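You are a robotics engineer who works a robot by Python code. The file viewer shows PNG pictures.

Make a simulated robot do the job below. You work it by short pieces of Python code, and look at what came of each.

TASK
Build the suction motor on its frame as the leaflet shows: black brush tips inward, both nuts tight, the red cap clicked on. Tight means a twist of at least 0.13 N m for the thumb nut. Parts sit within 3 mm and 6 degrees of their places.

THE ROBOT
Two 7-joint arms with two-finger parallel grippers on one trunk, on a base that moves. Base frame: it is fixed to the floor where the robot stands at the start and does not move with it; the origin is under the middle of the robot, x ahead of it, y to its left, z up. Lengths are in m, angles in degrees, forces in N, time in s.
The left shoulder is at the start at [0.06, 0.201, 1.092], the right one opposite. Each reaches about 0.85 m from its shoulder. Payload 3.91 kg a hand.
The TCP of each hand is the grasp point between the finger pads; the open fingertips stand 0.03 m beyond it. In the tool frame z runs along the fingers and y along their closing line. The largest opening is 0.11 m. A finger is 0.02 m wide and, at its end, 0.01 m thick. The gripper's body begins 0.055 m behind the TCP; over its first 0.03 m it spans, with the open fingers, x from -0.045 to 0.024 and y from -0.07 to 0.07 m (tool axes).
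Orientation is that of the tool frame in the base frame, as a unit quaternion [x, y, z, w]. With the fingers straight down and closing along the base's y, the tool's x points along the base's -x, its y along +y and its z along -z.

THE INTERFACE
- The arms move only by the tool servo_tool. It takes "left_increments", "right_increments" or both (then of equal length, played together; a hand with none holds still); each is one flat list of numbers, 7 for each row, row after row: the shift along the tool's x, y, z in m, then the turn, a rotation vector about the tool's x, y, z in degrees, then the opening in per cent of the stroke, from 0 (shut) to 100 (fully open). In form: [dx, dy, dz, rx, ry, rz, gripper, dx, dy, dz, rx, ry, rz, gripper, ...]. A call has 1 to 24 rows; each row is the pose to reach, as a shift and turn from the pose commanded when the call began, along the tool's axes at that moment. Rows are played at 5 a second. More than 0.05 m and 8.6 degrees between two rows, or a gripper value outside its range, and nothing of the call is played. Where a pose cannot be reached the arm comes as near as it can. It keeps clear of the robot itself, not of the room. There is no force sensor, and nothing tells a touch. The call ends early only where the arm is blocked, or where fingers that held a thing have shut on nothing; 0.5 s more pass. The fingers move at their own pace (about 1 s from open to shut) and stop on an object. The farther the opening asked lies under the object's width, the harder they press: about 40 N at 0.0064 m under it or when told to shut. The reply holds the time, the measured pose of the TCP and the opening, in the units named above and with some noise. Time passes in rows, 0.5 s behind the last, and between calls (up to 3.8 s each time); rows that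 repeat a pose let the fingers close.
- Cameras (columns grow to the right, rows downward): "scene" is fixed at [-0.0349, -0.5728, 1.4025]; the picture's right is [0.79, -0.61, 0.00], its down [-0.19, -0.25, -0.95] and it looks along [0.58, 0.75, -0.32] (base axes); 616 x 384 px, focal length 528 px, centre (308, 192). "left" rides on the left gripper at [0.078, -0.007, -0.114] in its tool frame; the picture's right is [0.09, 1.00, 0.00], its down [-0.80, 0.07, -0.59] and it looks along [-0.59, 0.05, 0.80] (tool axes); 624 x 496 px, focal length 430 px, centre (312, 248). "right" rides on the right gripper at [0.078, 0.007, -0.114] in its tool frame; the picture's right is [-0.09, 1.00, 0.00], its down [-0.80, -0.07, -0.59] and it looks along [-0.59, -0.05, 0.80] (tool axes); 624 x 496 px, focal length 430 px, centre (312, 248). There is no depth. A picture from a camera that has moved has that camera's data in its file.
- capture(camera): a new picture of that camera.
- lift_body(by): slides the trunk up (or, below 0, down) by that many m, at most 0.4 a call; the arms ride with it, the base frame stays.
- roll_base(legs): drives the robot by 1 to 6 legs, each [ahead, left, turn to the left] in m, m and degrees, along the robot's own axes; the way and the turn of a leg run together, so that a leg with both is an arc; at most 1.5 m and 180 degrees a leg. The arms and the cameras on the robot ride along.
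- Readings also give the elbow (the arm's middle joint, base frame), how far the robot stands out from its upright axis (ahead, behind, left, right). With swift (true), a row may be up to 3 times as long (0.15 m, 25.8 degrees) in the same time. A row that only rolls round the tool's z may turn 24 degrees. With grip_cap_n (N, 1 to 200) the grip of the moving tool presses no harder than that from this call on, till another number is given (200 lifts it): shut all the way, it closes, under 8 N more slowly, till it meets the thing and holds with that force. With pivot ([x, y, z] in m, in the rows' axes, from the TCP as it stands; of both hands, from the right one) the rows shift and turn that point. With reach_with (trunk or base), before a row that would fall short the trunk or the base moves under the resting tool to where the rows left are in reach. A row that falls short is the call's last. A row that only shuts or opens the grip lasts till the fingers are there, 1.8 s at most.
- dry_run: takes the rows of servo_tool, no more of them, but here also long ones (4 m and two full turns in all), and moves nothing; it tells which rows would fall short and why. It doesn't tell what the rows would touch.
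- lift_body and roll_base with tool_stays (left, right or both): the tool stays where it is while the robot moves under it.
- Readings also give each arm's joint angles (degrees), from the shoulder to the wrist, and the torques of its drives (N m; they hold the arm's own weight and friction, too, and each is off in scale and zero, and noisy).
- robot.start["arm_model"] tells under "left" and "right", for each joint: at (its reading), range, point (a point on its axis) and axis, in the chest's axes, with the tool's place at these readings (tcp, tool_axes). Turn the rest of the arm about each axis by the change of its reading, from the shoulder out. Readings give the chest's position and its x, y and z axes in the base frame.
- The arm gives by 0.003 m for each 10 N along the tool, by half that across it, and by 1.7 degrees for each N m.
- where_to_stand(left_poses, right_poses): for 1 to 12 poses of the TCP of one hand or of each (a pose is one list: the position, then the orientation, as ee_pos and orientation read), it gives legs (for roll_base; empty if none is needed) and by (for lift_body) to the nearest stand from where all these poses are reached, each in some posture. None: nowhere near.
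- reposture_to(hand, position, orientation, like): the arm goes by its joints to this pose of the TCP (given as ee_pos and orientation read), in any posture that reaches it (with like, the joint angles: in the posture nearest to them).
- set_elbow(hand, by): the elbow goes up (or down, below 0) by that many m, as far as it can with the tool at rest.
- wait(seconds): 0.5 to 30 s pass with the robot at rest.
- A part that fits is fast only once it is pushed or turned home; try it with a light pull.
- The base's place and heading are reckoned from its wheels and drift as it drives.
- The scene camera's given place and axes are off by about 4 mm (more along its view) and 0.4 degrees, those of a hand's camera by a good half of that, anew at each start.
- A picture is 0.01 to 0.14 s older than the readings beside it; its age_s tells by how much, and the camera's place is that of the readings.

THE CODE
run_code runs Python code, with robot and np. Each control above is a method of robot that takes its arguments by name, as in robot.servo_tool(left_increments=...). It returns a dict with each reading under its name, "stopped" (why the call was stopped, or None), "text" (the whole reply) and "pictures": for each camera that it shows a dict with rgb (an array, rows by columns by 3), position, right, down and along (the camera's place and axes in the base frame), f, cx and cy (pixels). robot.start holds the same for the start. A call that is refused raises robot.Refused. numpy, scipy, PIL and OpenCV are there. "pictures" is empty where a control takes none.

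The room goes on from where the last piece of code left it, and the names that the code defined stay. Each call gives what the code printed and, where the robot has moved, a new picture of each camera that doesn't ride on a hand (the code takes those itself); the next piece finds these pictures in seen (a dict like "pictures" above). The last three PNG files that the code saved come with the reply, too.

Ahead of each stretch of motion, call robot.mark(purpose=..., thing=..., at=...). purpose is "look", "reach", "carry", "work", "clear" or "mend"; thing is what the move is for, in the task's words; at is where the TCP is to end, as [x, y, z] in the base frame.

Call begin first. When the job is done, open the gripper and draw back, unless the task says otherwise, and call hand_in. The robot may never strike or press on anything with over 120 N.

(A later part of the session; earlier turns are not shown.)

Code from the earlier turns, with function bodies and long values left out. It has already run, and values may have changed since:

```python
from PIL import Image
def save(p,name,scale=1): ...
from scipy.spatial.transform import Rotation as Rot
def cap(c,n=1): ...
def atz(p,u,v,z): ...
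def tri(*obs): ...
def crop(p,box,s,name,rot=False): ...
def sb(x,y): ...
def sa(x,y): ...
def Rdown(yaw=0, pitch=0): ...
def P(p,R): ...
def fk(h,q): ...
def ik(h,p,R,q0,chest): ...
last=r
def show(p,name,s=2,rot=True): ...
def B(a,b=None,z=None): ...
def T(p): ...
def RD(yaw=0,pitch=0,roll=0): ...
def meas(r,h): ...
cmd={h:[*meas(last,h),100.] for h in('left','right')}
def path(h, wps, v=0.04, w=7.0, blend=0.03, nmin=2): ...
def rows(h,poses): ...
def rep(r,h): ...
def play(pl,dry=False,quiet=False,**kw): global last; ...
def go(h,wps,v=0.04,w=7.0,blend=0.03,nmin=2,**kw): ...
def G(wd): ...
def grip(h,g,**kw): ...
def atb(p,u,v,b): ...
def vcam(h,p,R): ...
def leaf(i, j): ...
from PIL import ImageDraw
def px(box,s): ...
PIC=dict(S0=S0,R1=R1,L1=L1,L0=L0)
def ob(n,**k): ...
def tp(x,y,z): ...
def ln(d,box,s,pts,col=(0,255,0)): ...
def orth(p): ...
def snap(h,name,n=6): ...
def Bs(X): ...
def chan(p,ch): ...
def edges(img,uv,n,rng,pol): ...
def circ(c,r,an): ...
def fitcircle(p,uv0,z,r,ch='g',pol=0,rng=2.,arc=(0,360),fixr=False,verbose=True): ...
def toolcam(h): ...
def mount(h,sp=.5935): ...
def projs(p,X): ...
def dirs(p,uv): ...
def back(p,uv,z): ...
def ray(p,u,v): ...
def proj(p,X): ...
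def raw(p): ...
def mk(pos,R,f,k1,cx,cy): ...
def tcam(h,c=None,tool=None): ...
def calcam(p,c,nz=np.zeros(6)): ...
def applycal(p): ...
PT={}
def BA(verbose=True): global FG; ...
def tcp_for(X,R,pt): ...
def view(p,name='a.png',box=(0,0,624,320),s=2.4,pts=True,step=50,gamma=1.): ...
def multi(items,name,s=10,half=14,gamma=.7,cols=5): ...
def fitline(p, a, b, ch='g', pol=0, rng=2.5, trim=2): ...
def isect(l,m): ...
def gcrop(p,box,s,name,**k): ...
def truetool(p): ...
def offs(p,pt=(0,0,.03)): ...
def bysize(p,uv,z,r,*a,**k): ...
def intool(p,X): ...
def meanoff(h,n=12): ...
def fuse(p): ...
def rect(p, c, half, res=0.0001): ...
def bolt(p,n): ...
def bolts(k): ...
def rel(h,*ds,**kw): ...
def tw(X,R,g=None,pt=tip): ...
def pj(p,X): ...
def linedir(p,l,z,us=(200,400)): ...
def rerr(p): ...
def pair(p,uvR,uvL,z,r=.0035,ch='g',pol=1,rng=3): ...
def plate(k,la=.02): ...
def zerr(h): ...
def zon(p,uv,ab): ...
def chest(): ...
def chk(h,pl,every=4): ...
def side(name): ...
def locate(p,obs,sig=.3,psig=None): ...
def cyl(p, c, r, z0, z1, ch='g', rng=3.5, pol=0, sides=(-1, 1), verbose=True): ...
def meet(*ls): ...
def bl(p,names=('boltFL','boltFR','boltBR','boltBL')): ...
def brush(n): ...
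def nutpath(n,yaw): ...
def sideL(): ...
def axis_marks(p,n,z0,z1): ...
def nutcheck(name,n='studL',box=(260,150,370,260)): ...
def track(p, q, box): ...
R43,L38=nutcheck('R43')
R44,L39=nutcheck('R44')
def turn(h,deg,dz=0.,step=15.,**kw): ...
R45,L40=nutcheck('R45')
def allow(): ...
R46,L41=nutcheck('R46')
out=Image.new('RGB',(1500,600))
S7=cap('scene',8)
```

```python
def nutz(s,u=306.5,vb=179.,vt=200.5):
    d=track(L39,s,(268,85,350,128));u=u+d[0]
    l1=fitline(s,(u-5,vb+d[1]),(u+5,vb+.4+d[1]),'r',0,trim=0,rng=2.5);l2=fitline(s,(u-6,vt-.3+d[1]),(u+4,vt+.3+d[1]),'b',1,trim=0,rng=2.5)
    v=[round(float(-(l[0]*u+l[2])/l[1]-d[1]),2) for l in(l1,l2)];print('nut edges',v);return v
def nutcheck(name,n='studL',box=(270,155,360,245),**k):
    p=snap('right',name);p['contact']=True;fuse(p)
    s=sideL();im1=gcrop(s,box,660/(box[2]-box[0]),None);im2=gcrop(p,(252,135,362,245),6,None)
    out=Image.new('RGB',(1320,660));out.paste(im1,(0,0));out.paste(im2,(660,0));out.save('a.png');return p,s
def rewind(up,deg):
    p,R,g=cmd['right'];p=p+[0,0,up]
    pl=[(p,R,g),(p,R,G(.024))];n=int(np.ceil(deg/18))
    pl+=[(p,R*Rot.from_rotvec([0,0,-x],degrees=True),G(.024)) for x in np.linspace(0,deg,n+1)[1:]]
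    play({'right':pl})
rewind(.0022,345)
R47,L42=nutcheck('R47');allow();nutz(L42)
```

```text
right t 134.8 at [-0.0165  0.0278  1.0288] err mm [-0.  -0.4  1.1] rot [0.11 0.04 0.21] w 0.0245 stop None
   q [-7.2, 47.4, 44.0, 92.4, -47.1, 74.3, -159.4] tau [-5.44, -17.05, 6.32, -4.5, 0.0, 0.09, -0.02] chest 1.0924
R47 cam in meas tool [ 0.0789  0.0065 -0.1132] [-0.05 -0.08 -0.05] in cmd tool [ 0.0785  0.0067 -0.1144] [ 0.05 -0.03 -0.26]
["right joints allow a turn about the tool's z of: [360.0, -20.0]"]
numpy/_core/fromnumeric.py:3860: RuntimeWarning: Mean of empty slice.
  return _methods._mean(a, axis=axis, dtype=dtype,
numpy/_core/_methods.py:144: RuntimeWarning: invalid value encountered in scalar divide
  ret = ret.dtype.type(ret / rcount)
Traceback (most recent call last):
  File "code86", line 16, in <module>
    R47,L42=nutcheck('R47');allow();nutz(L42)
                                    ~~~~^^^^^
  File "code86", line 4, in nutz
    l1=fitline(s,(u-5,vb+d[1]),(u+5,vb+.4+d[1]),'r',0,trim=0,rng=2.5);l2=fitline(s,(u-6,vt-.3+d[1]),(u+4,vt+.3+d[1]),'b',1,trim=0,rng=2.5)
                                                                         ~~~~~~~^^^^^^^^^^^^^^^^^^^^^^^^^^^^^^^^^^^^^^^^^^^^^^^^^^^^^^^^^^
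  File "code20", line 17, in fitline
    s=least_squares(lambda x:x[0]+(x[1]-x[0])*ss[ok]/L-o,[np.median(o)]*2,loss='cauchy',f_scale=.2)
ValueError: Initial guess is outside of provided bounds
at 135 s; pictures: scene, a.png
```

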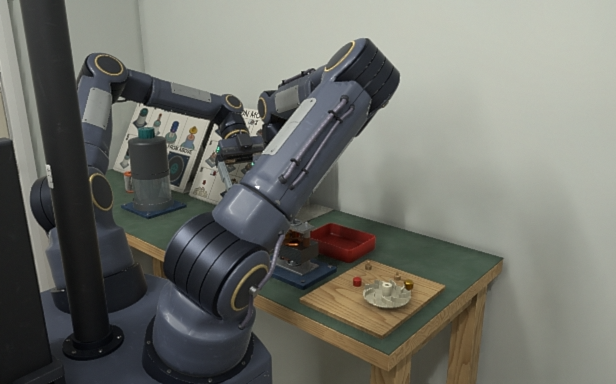

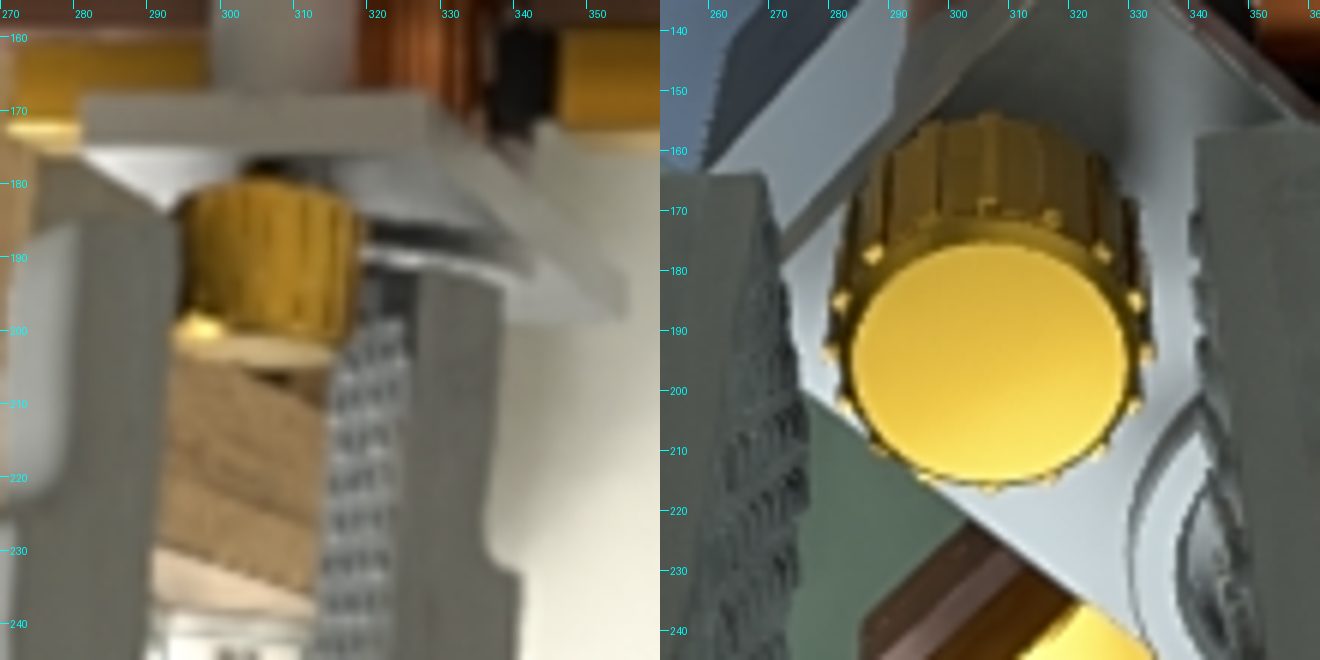

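```python
def nutz(s,u=306.5,vb=179.,vt=204.5):
    d=track(L39,s,(268,85,350,128));u=u+d[0];v=[]
    for vv,du,ch in((vb,0,'yel'),(vt,-2,'g')):
        try:
            l=fitline(s,(u+du-4,vv-.2+d[1]),(u+du+4,vv+.2+d[1]),ch,0,trim=0,rng=2.5);v.append(round(float(-(l[0]*(u+du)+l[2])/l[1]-d[1]),2))
        except Exception: v.append(None)
    print('nut edges',v);return v
for s in(L39,L40,L41,L42):nutz(s)
def stroke(deg,dz,cap_=20):
    p,R,g=cmd['right'];pl=[(p,R,0)];p=p+[0,0,dz];pl.append((p,R*Rot.from_rotvec([0,0,7],degrees=True),0))
    n=int(np.ceil((deg-7)/15));pl+=[(p,R*Rot.from_rotvec([0,0,x],degrees=True),0) for x in np.linspace(7,deg,n+1)[1:]]
    return play({'right':pl},grip_cap_n=cap_)
stroke(210,-.0012)
R48,L43=nutcheck('R48');allow();nutz(L43,vb=178,vt=203.5)
```

```text
nut edges [181.01, 205.58]
nut edges [180.13, 204.91]
nut edges [179.11, 204.15]
nut edges [179.29, 204.38]
right t 138.9 at [-0.0154  0.0274  1.0272] err mm [ 1.  -0.8  0.7] rot [ 0.1   0.23 -0.19] w 0.0169 stop None
   q [-37.4, 39.4, -1.9, 92.3, -17.0, 61.4, 28.9] tau [-4.57, -14.51, 1.96, -5.6, 0.04, -0.21, 0.0] chest 1.0924
R48 cam in meas tool [ 0.0766  0.0087 -0.1137] [ 0.11 -0.09  0.06] in cmd tool [ 0.0755  0.0076 -0.1147] [-0.06  0.1   0.25]
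["right joints allow a turn about the tool's z of: [200.0, -230.0]"]
nut edges [178.53, 202.07]
at 139 s; pictures: scene, a.png
```

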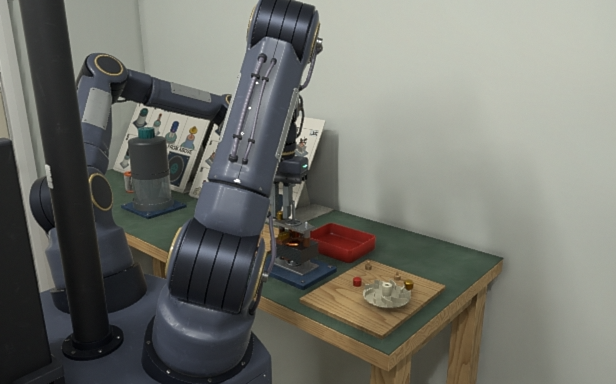

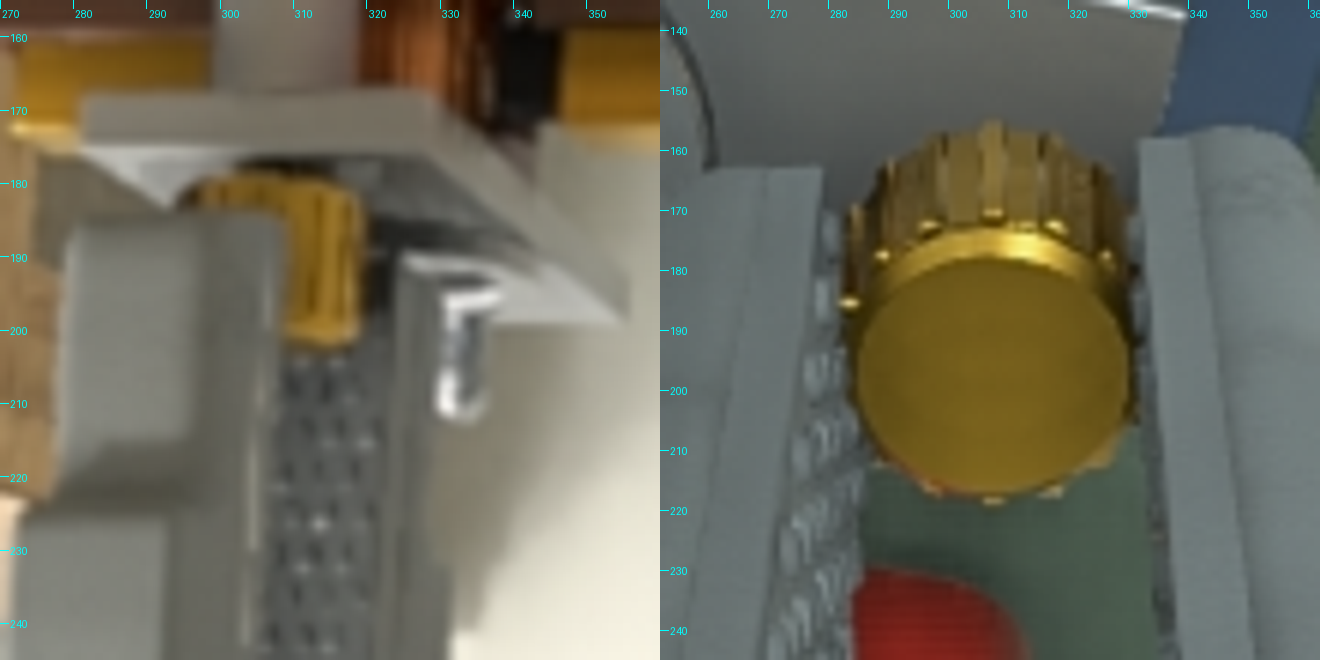

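```python
turn('right',160,dz=-.0008)
R49,L44=nutcheck('R49');allow();nutz(L44,vb=177.5,vt=203)
```

```text
right t 141.6 at [-0.0151  0.0275  1.0267] err mm [ 1.4 -0.6  1. ] rot [ 0.06  0.25 -0.05] w 0.0169 stop None
   q [-64.1, 47.2, -42.7, 92.3, 14.4, 60.9, 164.0] tau [-4.34, -14.08, -1.94, -5.96, 0.32, -0.32, -0.01] chest 1.0916
R49 cam in meas tool [ 0.0785  0.0049 -0.1133] [-0.06  0.05  0.07] in cmd tool [ 0.0795  0.0067 -0.1141] [ 0.14 -0.12  0.12]
["right joints allow a turn about the tool's z of: [40.0, -360.0]"]
nut edges [177.86, 203.0]
at 142 s; pictures: scene, a.png
```

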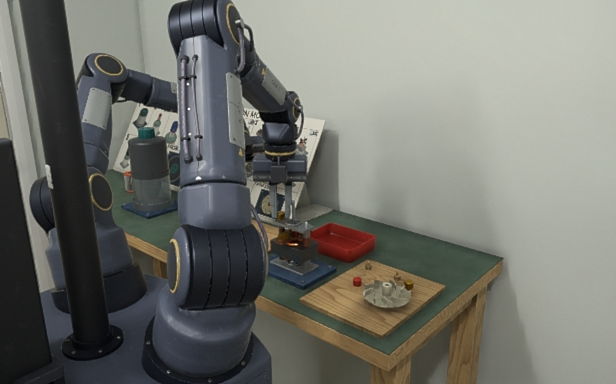

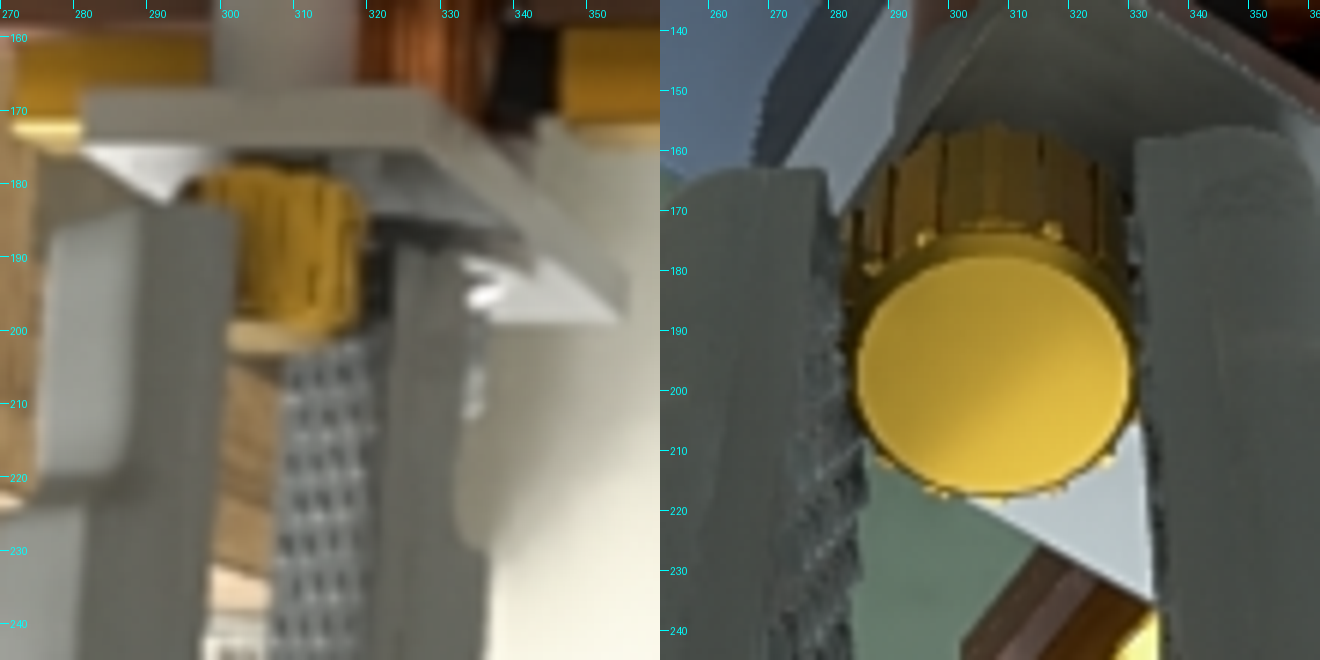

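```python
def stroke(deg,dz,cap_=20,step=17.):
    p,R,g=cmd['right'];pl=[(p,R,0)];p=p+[0,0,dz];pl.append((p,R*Rot.from_rotvec([0,0,7],degrees=True),0))
    n=int(np.ceil((deg-7)/step));pl+=[(p,R*Rot.from_rotvec([0,0,x],degrees=True),0) for x in np.linspace(7,deg,n+1)[1:]]
    return play({'right':pl},grip_cap_n=cap_)
rewind(.0008,370)
R50=snap('right','R50');gcrop(R50,(252,135,362,245),6,'b.png')
stroke(370,-.0017)
R51,L45=nutcheck('R51');nutz(L45,vb=176.5,vt=201.6)
```

```text
right t 147.0 at [-0.0156  0.0284  1.0271] err mm [0.8 0.3 0.6] rot [ 0.14 -0.07  0.21] w 0.0241 stop None
   q [-9.1, 46.2, 40.6, 92.4, -45.0, 72.7, -160.9] tau [-5.31, -16.85, 5.9, -4.4, 0.1, 0.08, -0.05] chest 1.0922
R50 cam in meas tool [ 0.0794  0.0079 -0.1144] [-0.07 -0.05  0.09] in cmd tool [ 0.0799  0.0081 -0.1152] [-0.02  0.1  -0.12]
right t 152.6 at [-0.0155  0.0273  1.0245] err mm [ 0.9 -0.9 -0.3] rot [-0.03  0.11 -0.05] w 0.017 stop None
   q [-65.4, 48.1, -44.7, 92.6, 16.3, 60.8, 162.7] tau [-4.54, -15.21, -2.54, -6.02, 0.28, -0.38, -0.02] chest 1.0922
R51 cam in meas tool [ 0.0793  0.0054 -0.1142] [-0.    0.06  0.02] in cmd tool [ 0.0797  0.0068 -0.1138] [ 0.05 -0.04  0.06]
nut edges [176.51, 201.42]
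at 153 s; pictures: scene, b.png, a.png
```

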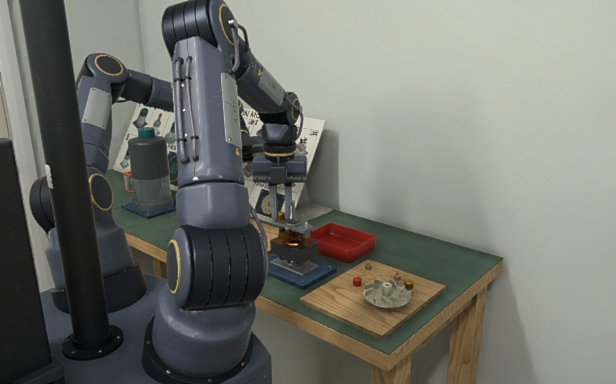

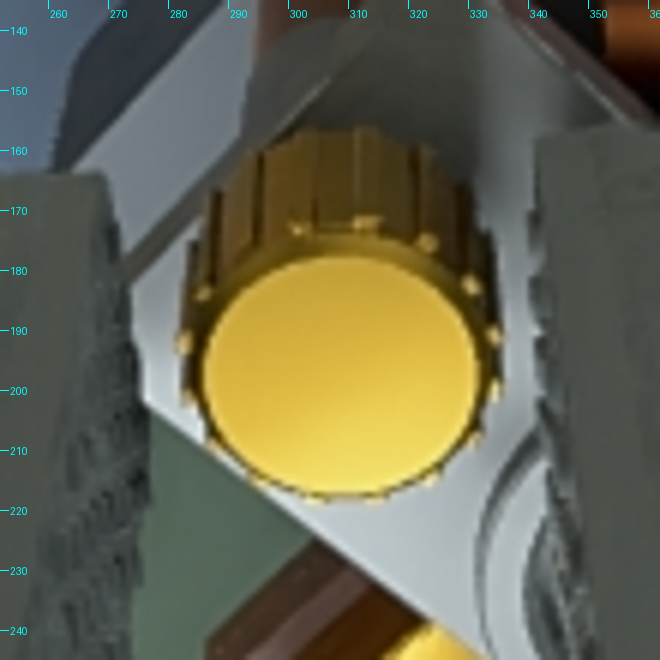

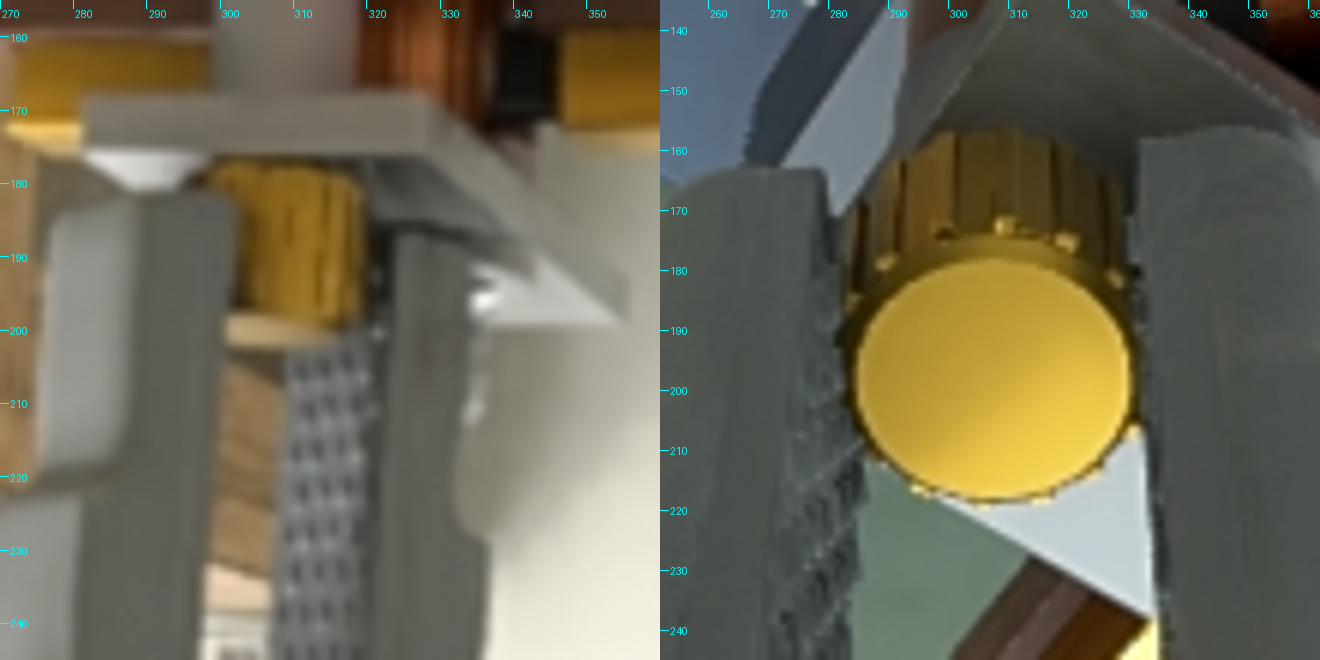

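```python
rewind(.0009,370)
R52=snap('right','R52');gcrop(R52,(252,135,362,245),6,'b.png')
stroke(240,-.0015)
R53,L46=nutcheck('R53');nutz(L46,vb=175.6,vt=200.6)
```

```text
right t 157.9 at [-0.0153  0.0288  1.0263] err mm [1.1 0.6 0.6] rot [0.04 0.25 0.31] w 0.0245 stop None
   q [-8.9, 46.5, 40.8, 92.3, -45.2, 72.8, -160.9] tau [-5.41, -17.38, 5.87, -4.34, 0.02, 0.0, 0.01] chest 1.0922
R52 cam in meas tool [ 0.0794  0.0068 -0.1132] [-0.06  0.02  0.05] in cmd tool [ 0.0809  0.0072 -0.1136] [ 0.16 -0.12 -0.26]
right t 162.2 at [-0.0165  0.027   1.0262] err mm [-0.1 -1.2  2. ] rot [-0.18  0.27 -0.05] w 0.0173 stop None
   q [-44.5, 40.2, -12.3, 92.4, -9.8, 60.1, 53.3] tau [-3.78, -14.57, -0.07, -6.91, -0.35, -0.8, 0.01] chest 1.0921
R53 cam in meas tool [ 0.0773  0.01   -0.1129] [-0.03  0.06  0.09] in cmd tool [ 0.0767  0.0094 -0.1152] [0.2  0.28 0.13]
nut edges [176.02, 199.48]
at 162 s; pictures: scene, b.png, a.png
```

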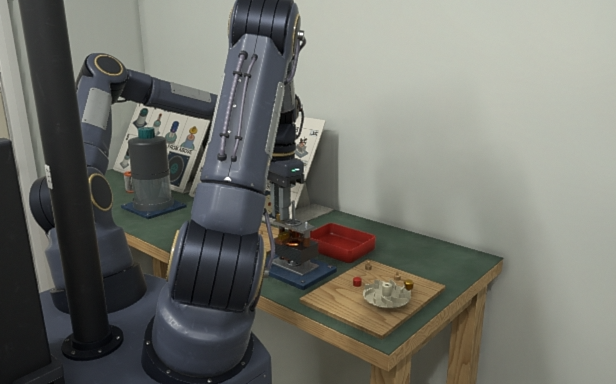

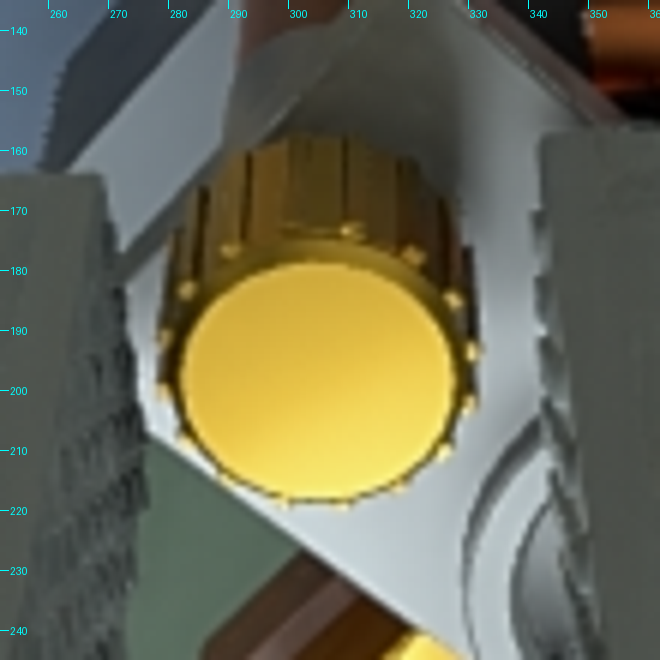

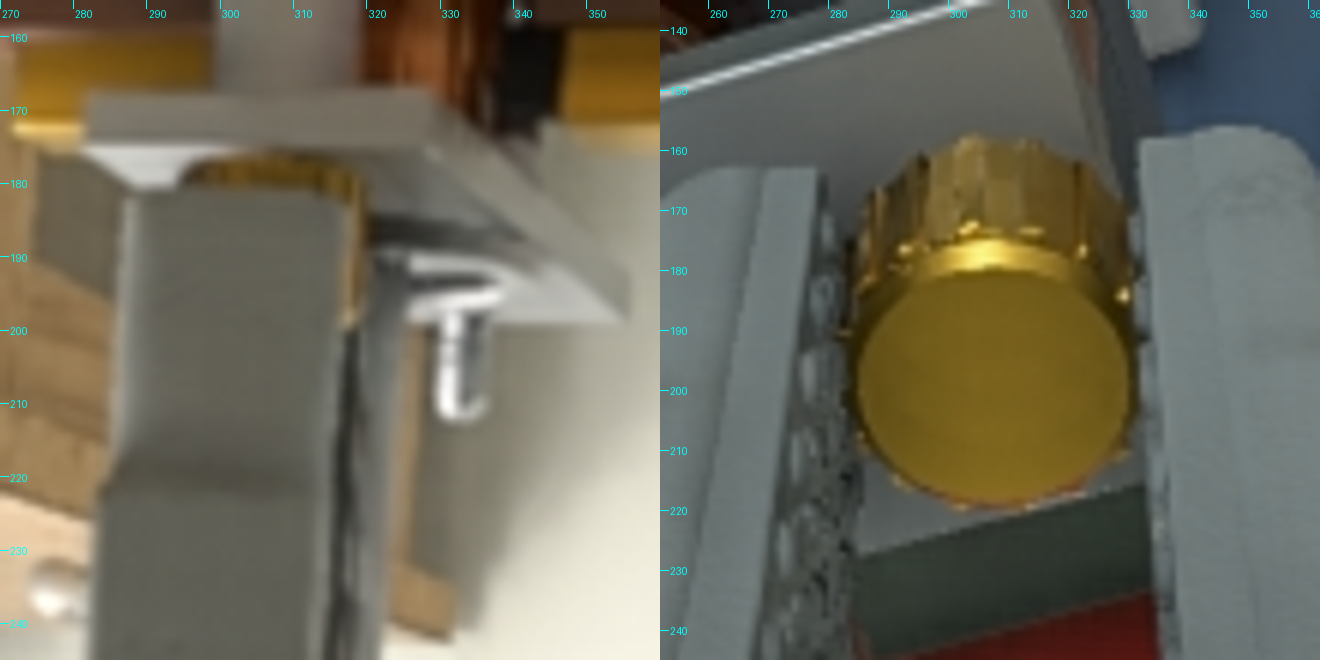

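```python
turn('right',130,step=13)
R54,L47=nutcheck('R54');nutz(L47,vb=175.3,vt=200.3)
```

```text
right t 165.0 at [-0.014   0.0287  1.024 ] err mm [ 2.4  0.6 -0.2] rot [ 0.11  0.03 -0.05] w 0.017 stop None
   q [-65.2, 48.1, -44.5, 92.4, 16.2, 60.8, 162.7] tau [-4.18, -15.95, -3.06, -4.24, -0.22, 0.61, -0.11] chest 1.093
R54 cam in meas tool [ 0.0794  0.0058 -0.1145] [ 0.03 -0.07 -0.07] in cmd tool [ 0.0816  0.0071 -0.1144] [ 0.13 -0.02 -0.03]
nut edges [175.54, 200.22]
at 165 s; pictures: scene, a.png
```

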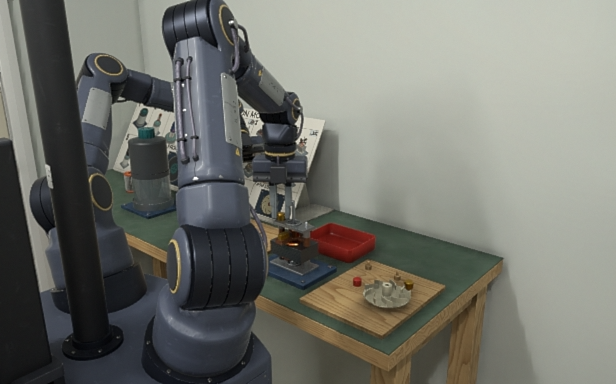

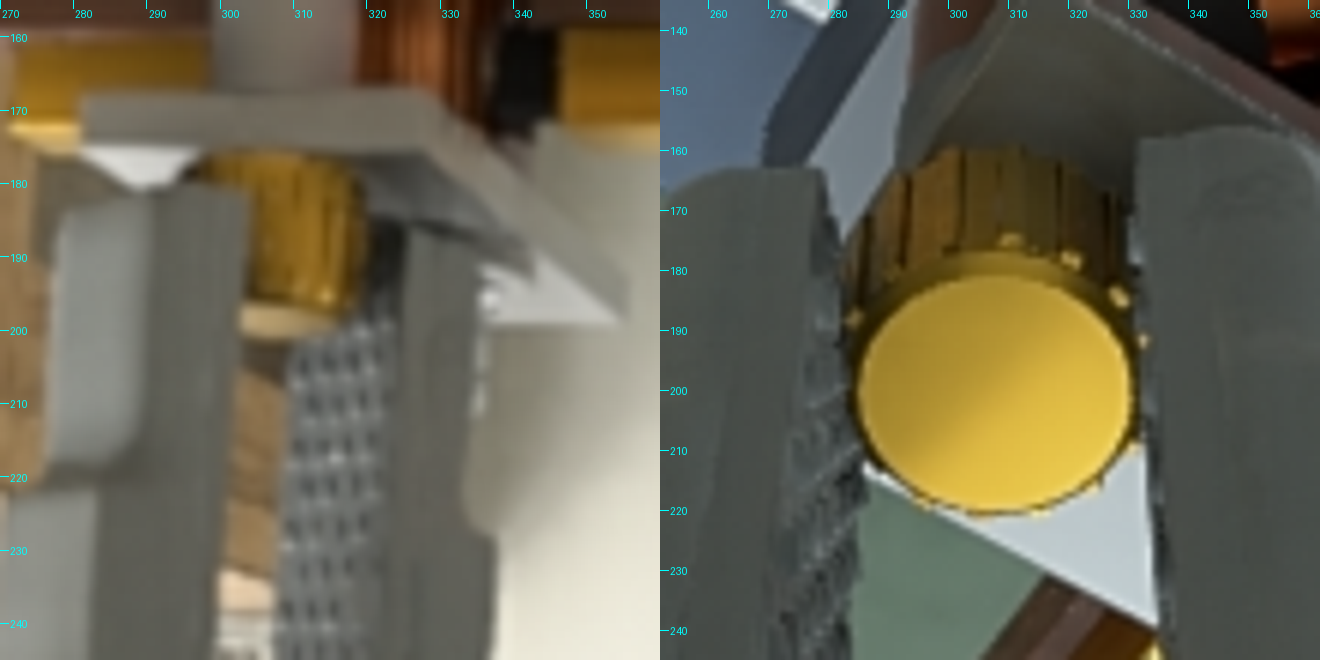

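```python
rewind(.0007,300)
R55=snap('right','R55');gcrop(R55,(252,135,362,245),6,'b.png')
stroke(90,-.0007,step=12)
R56,L48=nutcheck('R56');nutz(L48,vb=175.3,vt=200.)
```

```text
right t 169.8 at [-0.0157  0.0264  1.0255] err mm [ 0.7 -1.7  0.6] rot [0.25 0.04 0.08] w 0.0239 stop None
   q [-17.7, 42.3, 26.8, 92.6, -35.9, 67.4, -97.2] tau [-5.09, -16.63, 4.44, -4.89, -0.07, 0.1, -0.03] chest 1.093
R55 cam in meas tool [ 0.0763  0.0036 -0.1139] [-0.09 -0.04 -0.02] in cmd tool [ 0.0779  0.0052 -0.1143] [ 0.13 -0.18 -0.1 ]
right t 172.4 at [-0.016   0.0279  1.0248] err mm [ 0.4 -0.3  0.6] rot [-0.15 -0.21 -0.12] w 0.0173 stop None
   q [-31.4, 39.7, 6.8, 92.7, -23.2, 62.3, -16.3] tau [-5.01, -16.25, 3.11, -5.55, 0.22, 0.0, 0.03] chest 1.093
R56 cam in meas tool [ 0.0762  0.0068 -0.1132] [-0.11 -0.05  0.03] in cmd tool [ 0.0761  0.007  -0.1138] [0.14 0.01 0.15]
nut edges [175.6, 200.23]
at 172 s; pictures: scene, b.png, a.png
```

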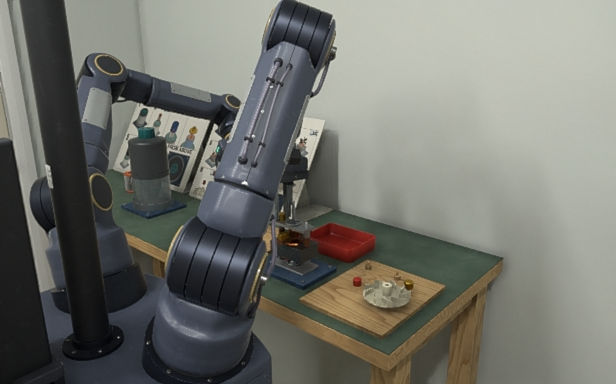

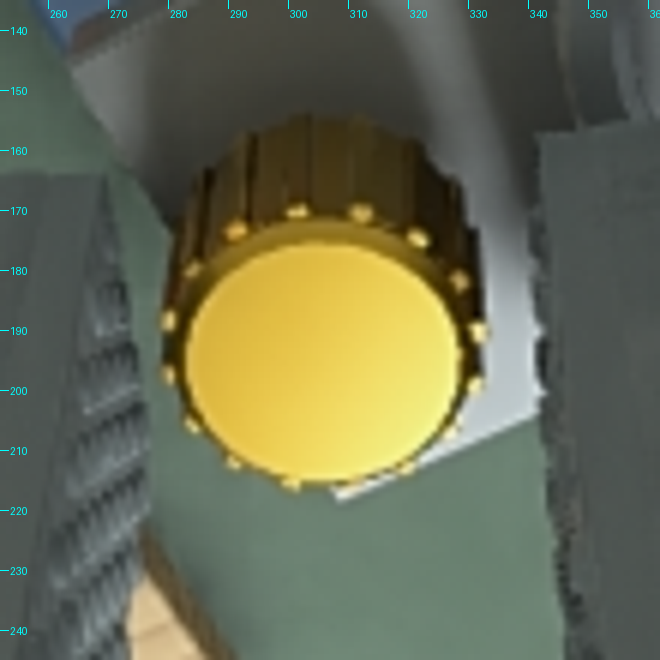

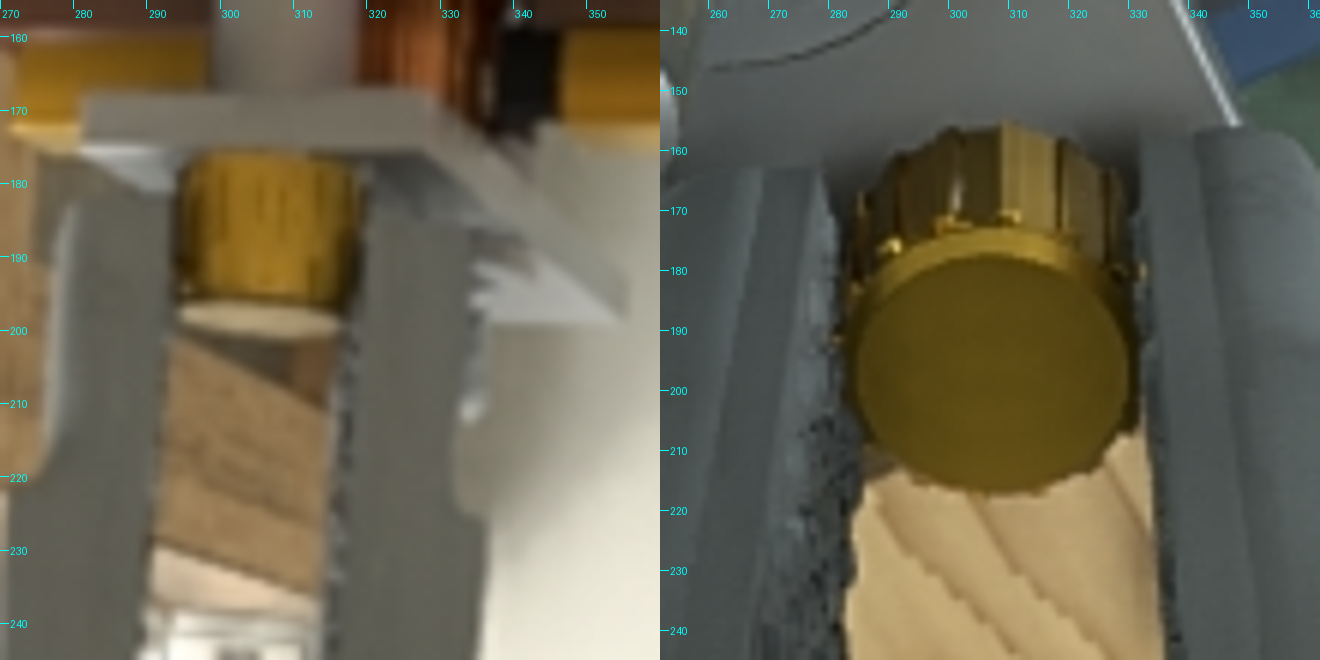

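```python
turn('right',34,step=9)
R57,L49=nutcheck('R57');nutz(L49,vb=175.3,vt=200.)
def strip(ps,name='b.png'):
    out=Image.new('RGB',(1500,375*(-(-len(ps)//4))))
    for i,k in enumerate(ps):
        im=gcrop(PIC[k],(270,148,345,223),5,None,gamma=.7);ImageDraw.Draw(im).text((150,360),k,fill=(255,255,255));out.paste(im,(375*(i%4),375*(i//4)))
    out.save(name)
strip(['R50','R51','R52','R53','R54','R55','R56','R57'])
```

```text
right t 173.5 at [-0.0161  0.0275  1.0248] err mm [ 0.4 -0.6  0.6] rot [-0.02  0.11 -0.05] w 0.0173 stop None
   q [-36.7, 39.6, -1.0, 92.6, -17.8, 61.1, 13.5] tau [-4.75, -14.8, 2.3, -5.42, 0.26, -0.11, 0.1] chest 1.0931
R57 cam in meas tool [ 0.0753  0.0095 -0.113 ] [ 0.09 -0.    0.02] in cmd tool [ 0.0751  0.0088 -0.1137] [0.05 0.1  0.07]
nut edges [175.56, 200.08]
at 173 s; pictures: scene, a.png, b.png
```

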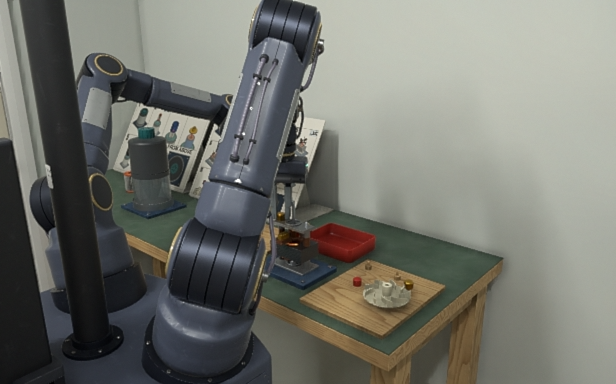

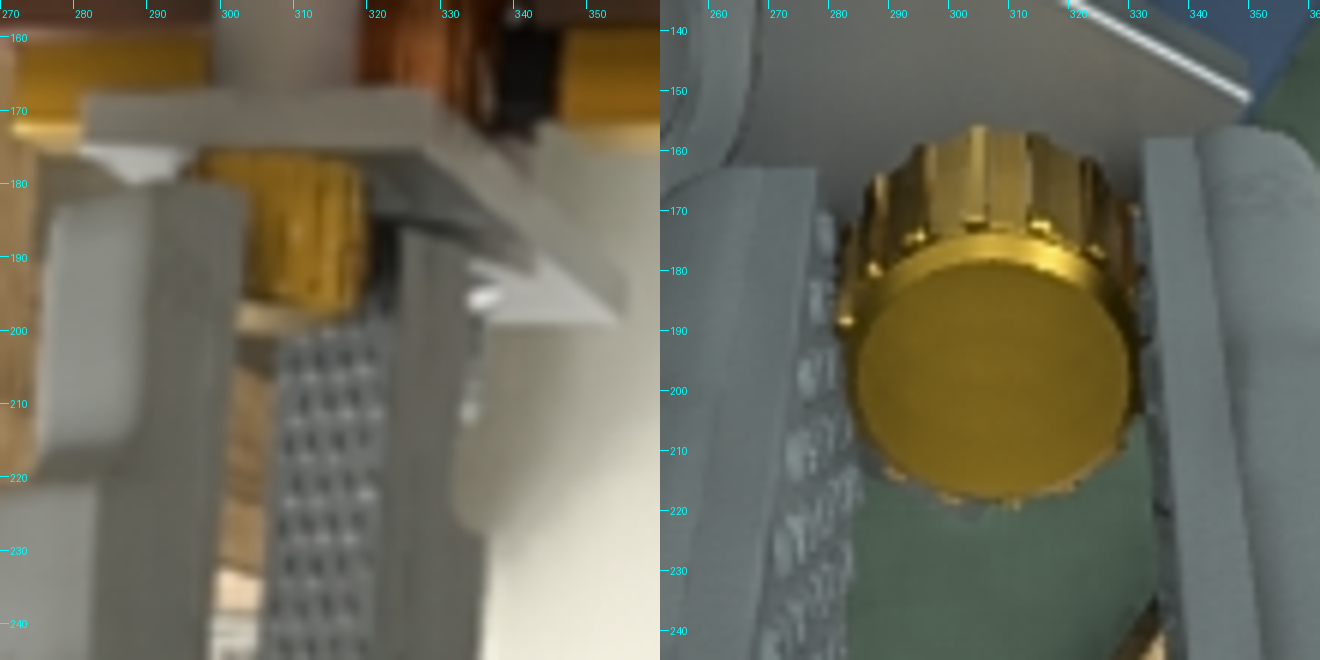

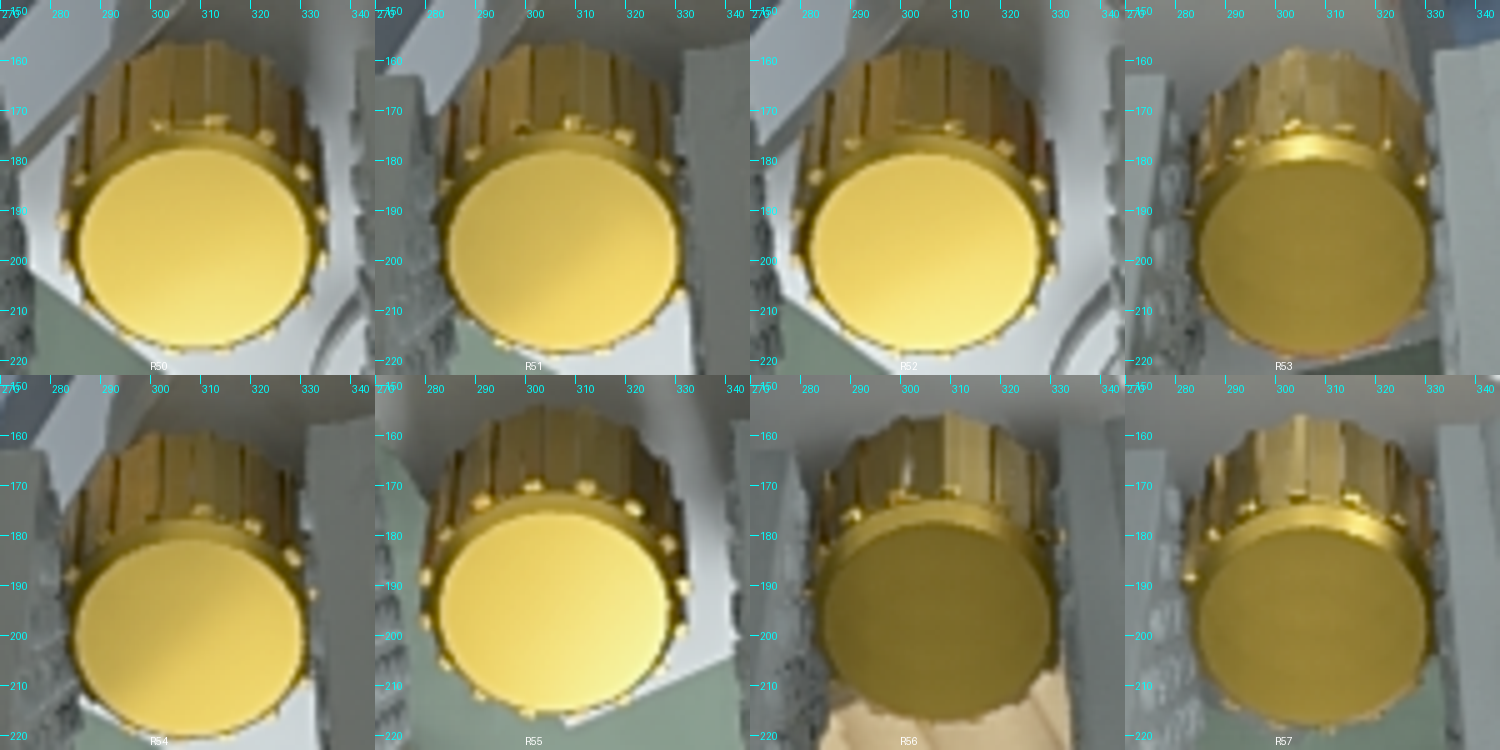

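```python
import inspect
s0=sideL()
turn('right',34,step=6.,grip_cap_n=36)
print(last['right_joint torques'],last['right_width'])
p,s=nutcheck('R58');nutz(s)
print(track(s0,s,(268,85,350,128)),track(s0,s,(230,200,290,240)),track(s0,s,(340,200,390,240)))
strip(['R55','R56','R57','R58'])
```

```text
right t 175.0 at [-0.0162  0.0276  1.0248] err mm [ 0.3 -0.5  0.6] rot [-0.02 -0.23  0.57] w 0.0166 stop None
   q [-42.3, 39.6, -8.9, 93.0, -12.5, 59.6, 42.8] tau [-4.17, -16.73, 1.25, -5.11, 0.24, 0.24, 0.2] chest 1.093
[-4.17, -16.73, 1.25, -5.11, 0.24, 0.24, 0.2] 0.0166
R58 cam in meas tool [ 0.0765  0.0084 -0.113 ] [-0.08 -0.01  0.1 ] in cmd tool [ 0.0768  0.0071 -0.1133] [-0.06 -0.24 -0.47]
nut edges [179.06, 205.68]
[-0.22  0.25] [ 0.23 -0.03] [0.01 0.14]
at 175 s; pictures: scene, a.png, b.png
```

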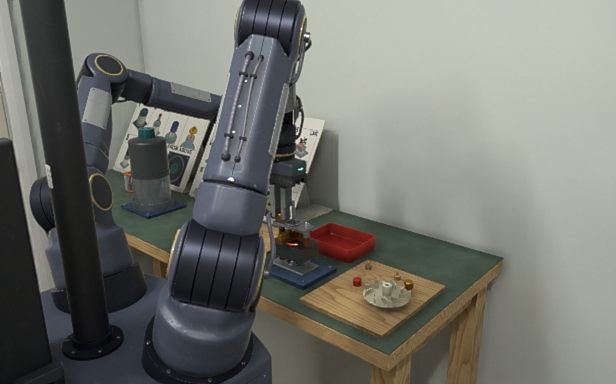

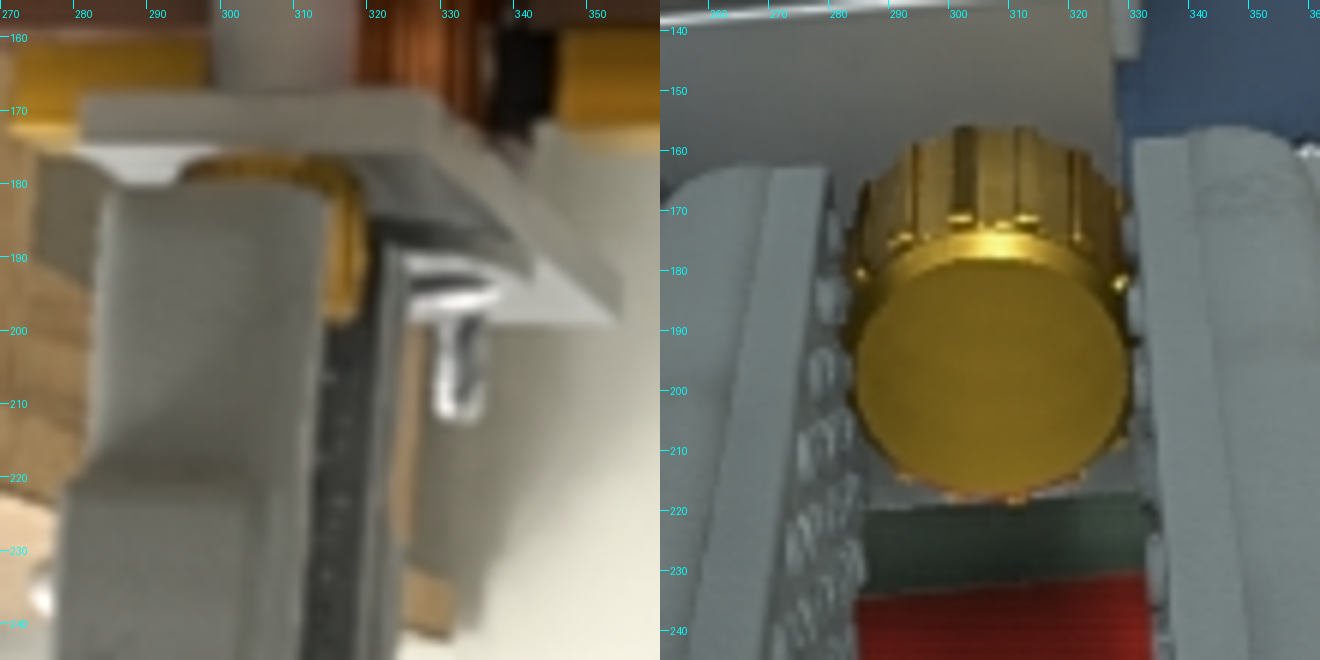

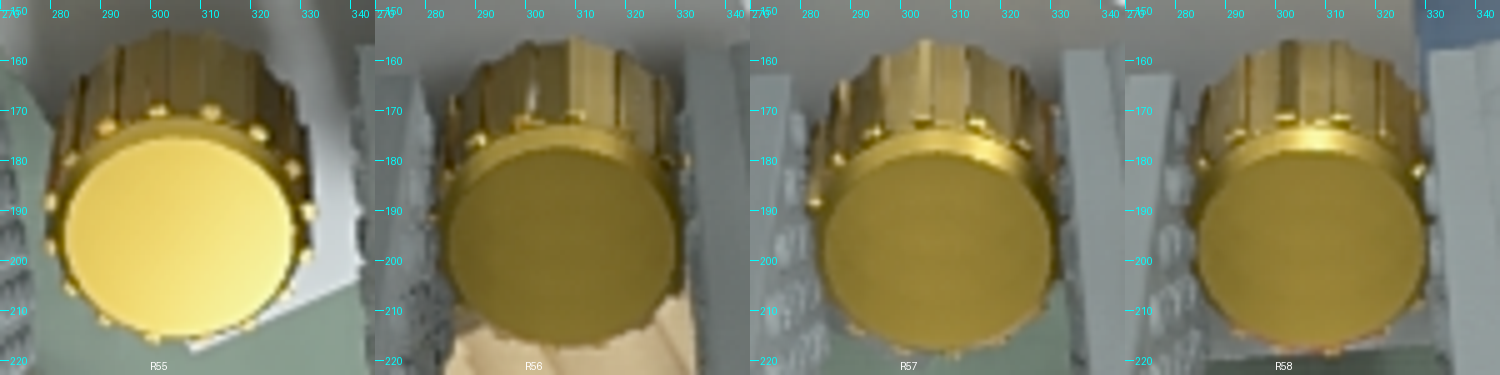

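```python
r=robot.capture(camera='right');print([k for k in r.keys()])
def tau(n=8,h='right'):
    v=[]
    for i in range(n):
        r=robot.capture(camera=h)
        if h+'_joint torques' not in r: print('no readings');return
        v.append(r[h+'_joint torques'])
    print(np.mean(v,0),np.std(v,0));return np.mean(v,0)
tau()
sc=cap('scene',6)
print({k:np.round(v,4) for k,v in PT.items()})
gcrop(sc,(330,250,450,325),10,'a.png')
```

```text
['stopped', 'text', 'taken', 'pictures']
no readings
{'boltFR': array([-0.0597, -0.0715,  0.8946]), 'boltBR': array([ 0.0281, -0.0718,  0.8947]), 'plFR': array([-0.043 , -0.0551,  0.8974]), 'plFL': array([-0.0426,  0.0396,  0.8973]), 'plBR': array([ 0.0118, -0.0552,  0.8974]), 'seat': array([-0.0155, -0.0078,  0.9016]), 'studR': array([-0.0156, -0.0438,  1.0023]), 'colR': array([-0.0157, -0.0438,  0.9194]), 'colL': array([-0.0154,  0.0281,  0.9194]), 'bearA': array([-0.055 , -0.1516,  0.9   ]), 'nut1': array([-0.0769, -0.2085,  0.904 ]), 'nut2': array([ 0.0613, -0.2456,  0.904 ]), 'cap': array([ 0.0051, -0.1605,  0.9023]), 'fan': array([-0.0065, -0.2374,  0.9216]), 'stR': array([ 0.0785, -0.2088,  0.9288]), 'stL': array([ 0.0788, -0.1368,  0.9288]), 'stFR': array([ 0.0505, -0.2163,  0.9289]), 'stFRb': array([ 0.0504, -0.2161,  0.9003]), 'stFL': array([ 0.0509, -0.129 ,  0.9286]), 'stFLb': array([ 0.0511, -0.1288,  0.8994]), 'stBR': array([ 0.1062, -0.2167,  0.9283]), 'bearB': array([-0.0695,  0.1337,  0.9   ]), 'brR': array([-0.0699,  0.1758,  0.9098]), 'brL': array([-0.0695,  0.2477,  0.9098]), 'brFR': array([-0.0874,  0.168 ,  0.9101]), 'brBR': array([-0.052 ,  0.1679,  0.9097]), 'rbFL': array([-0.1104, -0.1075,  0.8894]), 'rbBR': array([ 0.1176, -0.2973,  0.8903]), 'boltBL': array([0.0284, 0.0559, 0.8946]), 'boltFL': array([-0.0595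,  0.0561,  0.8947]), 'plBL': array([0.0116, 0.0395, 0.8974]), 'studL': array([-0.0154,  0.0281,  1.0023]), 'bearA2': array([-0.0834, -0.1422,  0.9   ]), 'bearS': array([-0.0152, -0.0079,  0.9079]), 'peg': array([0.0644, 0.1753, 0.8975]), 'rotSh': array([-0.0102,  0.1217,  0.9799]), 'rotCom': array([-0.0104,  0.1219,  0.9684]), 'brBL': array([-0.0516,  0.2557,  0.9097]), 'rotTop': array([-0.0103,  0.1219,  1.0325]), 'hoF': array([0.0105, 0.2288, 0.9095]), 'hoB': array([0.0821, 0.2234, 0.9094]), 'lbBR': array([0.1194, 0.0917, 0.8894]), 'lbBL': array([0.1203, 0.2811, 0.8894]), 'lbFR': array([-0.1099,  0.0919,  0.8893]), 'lbFL': array([-0.1101,  0.2818,  0.8894]), 'b1TF': array([-0.0258,  0.1771,  0.9045]), 'b1TB': array([-0.0138,  0.1777,  0.9045]), 'b1RB': array([-0.0145,  0.2015,  0.9045]), 'b1RF': array([-0.0265,  0.2009,  0.9045]), 'b2TF': array([0.0635, 0.1331, 0.9044]), 'b2TB': array([0.0732, 0.1277, 0.9045]), 'b2RB': array([0.0848, 0.1485, 0.9045]), 'b2RF': array([0.075 , 0.1539, 0.9044]), 'pkLF': array([0.0405, 0.2738, 0.9076]), 'pkLB': array([0.0598, 0.2724, 0.9075]), 'pkLFi': array([0.0436, 0.2703, 0.9068]), 'pkLBi': array([0.0564, 0.2696, 0.9075]), 'pkRF': array([0.0331, 0.1795, 0.9064]), 'pkRFi': array([0.0364, 0.1827, 0.9074]), 'pkRBi': array([0.0491, 0.182 , 0.9079]), 'wlLF': array([0.041 , 0.2443, 0.9078]), 'wlLB': array([0.0545, 0.243 , 0.9069]), 't1F': array([-0.0234,  0.1684,  0.8998]), 't1B': array([-0.0157,  0.1693,  0.9008]), 't2F': array([0.062 , 0.1233, 0.8993]), 't2B': array([0.0683, 0.1196, 0.8994]), 'wFR': array([-0.0599, -0.0139,  0.9685]), 'wFL': array([-0.0595, -0.001 ,  0.9675]), 'woFR': array([-0.0629, -0.0172,  0.9681]), 'woFL': array([-0.0626,  0.0022,  0.9676])}
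at 175 s; pictures: a.png
```

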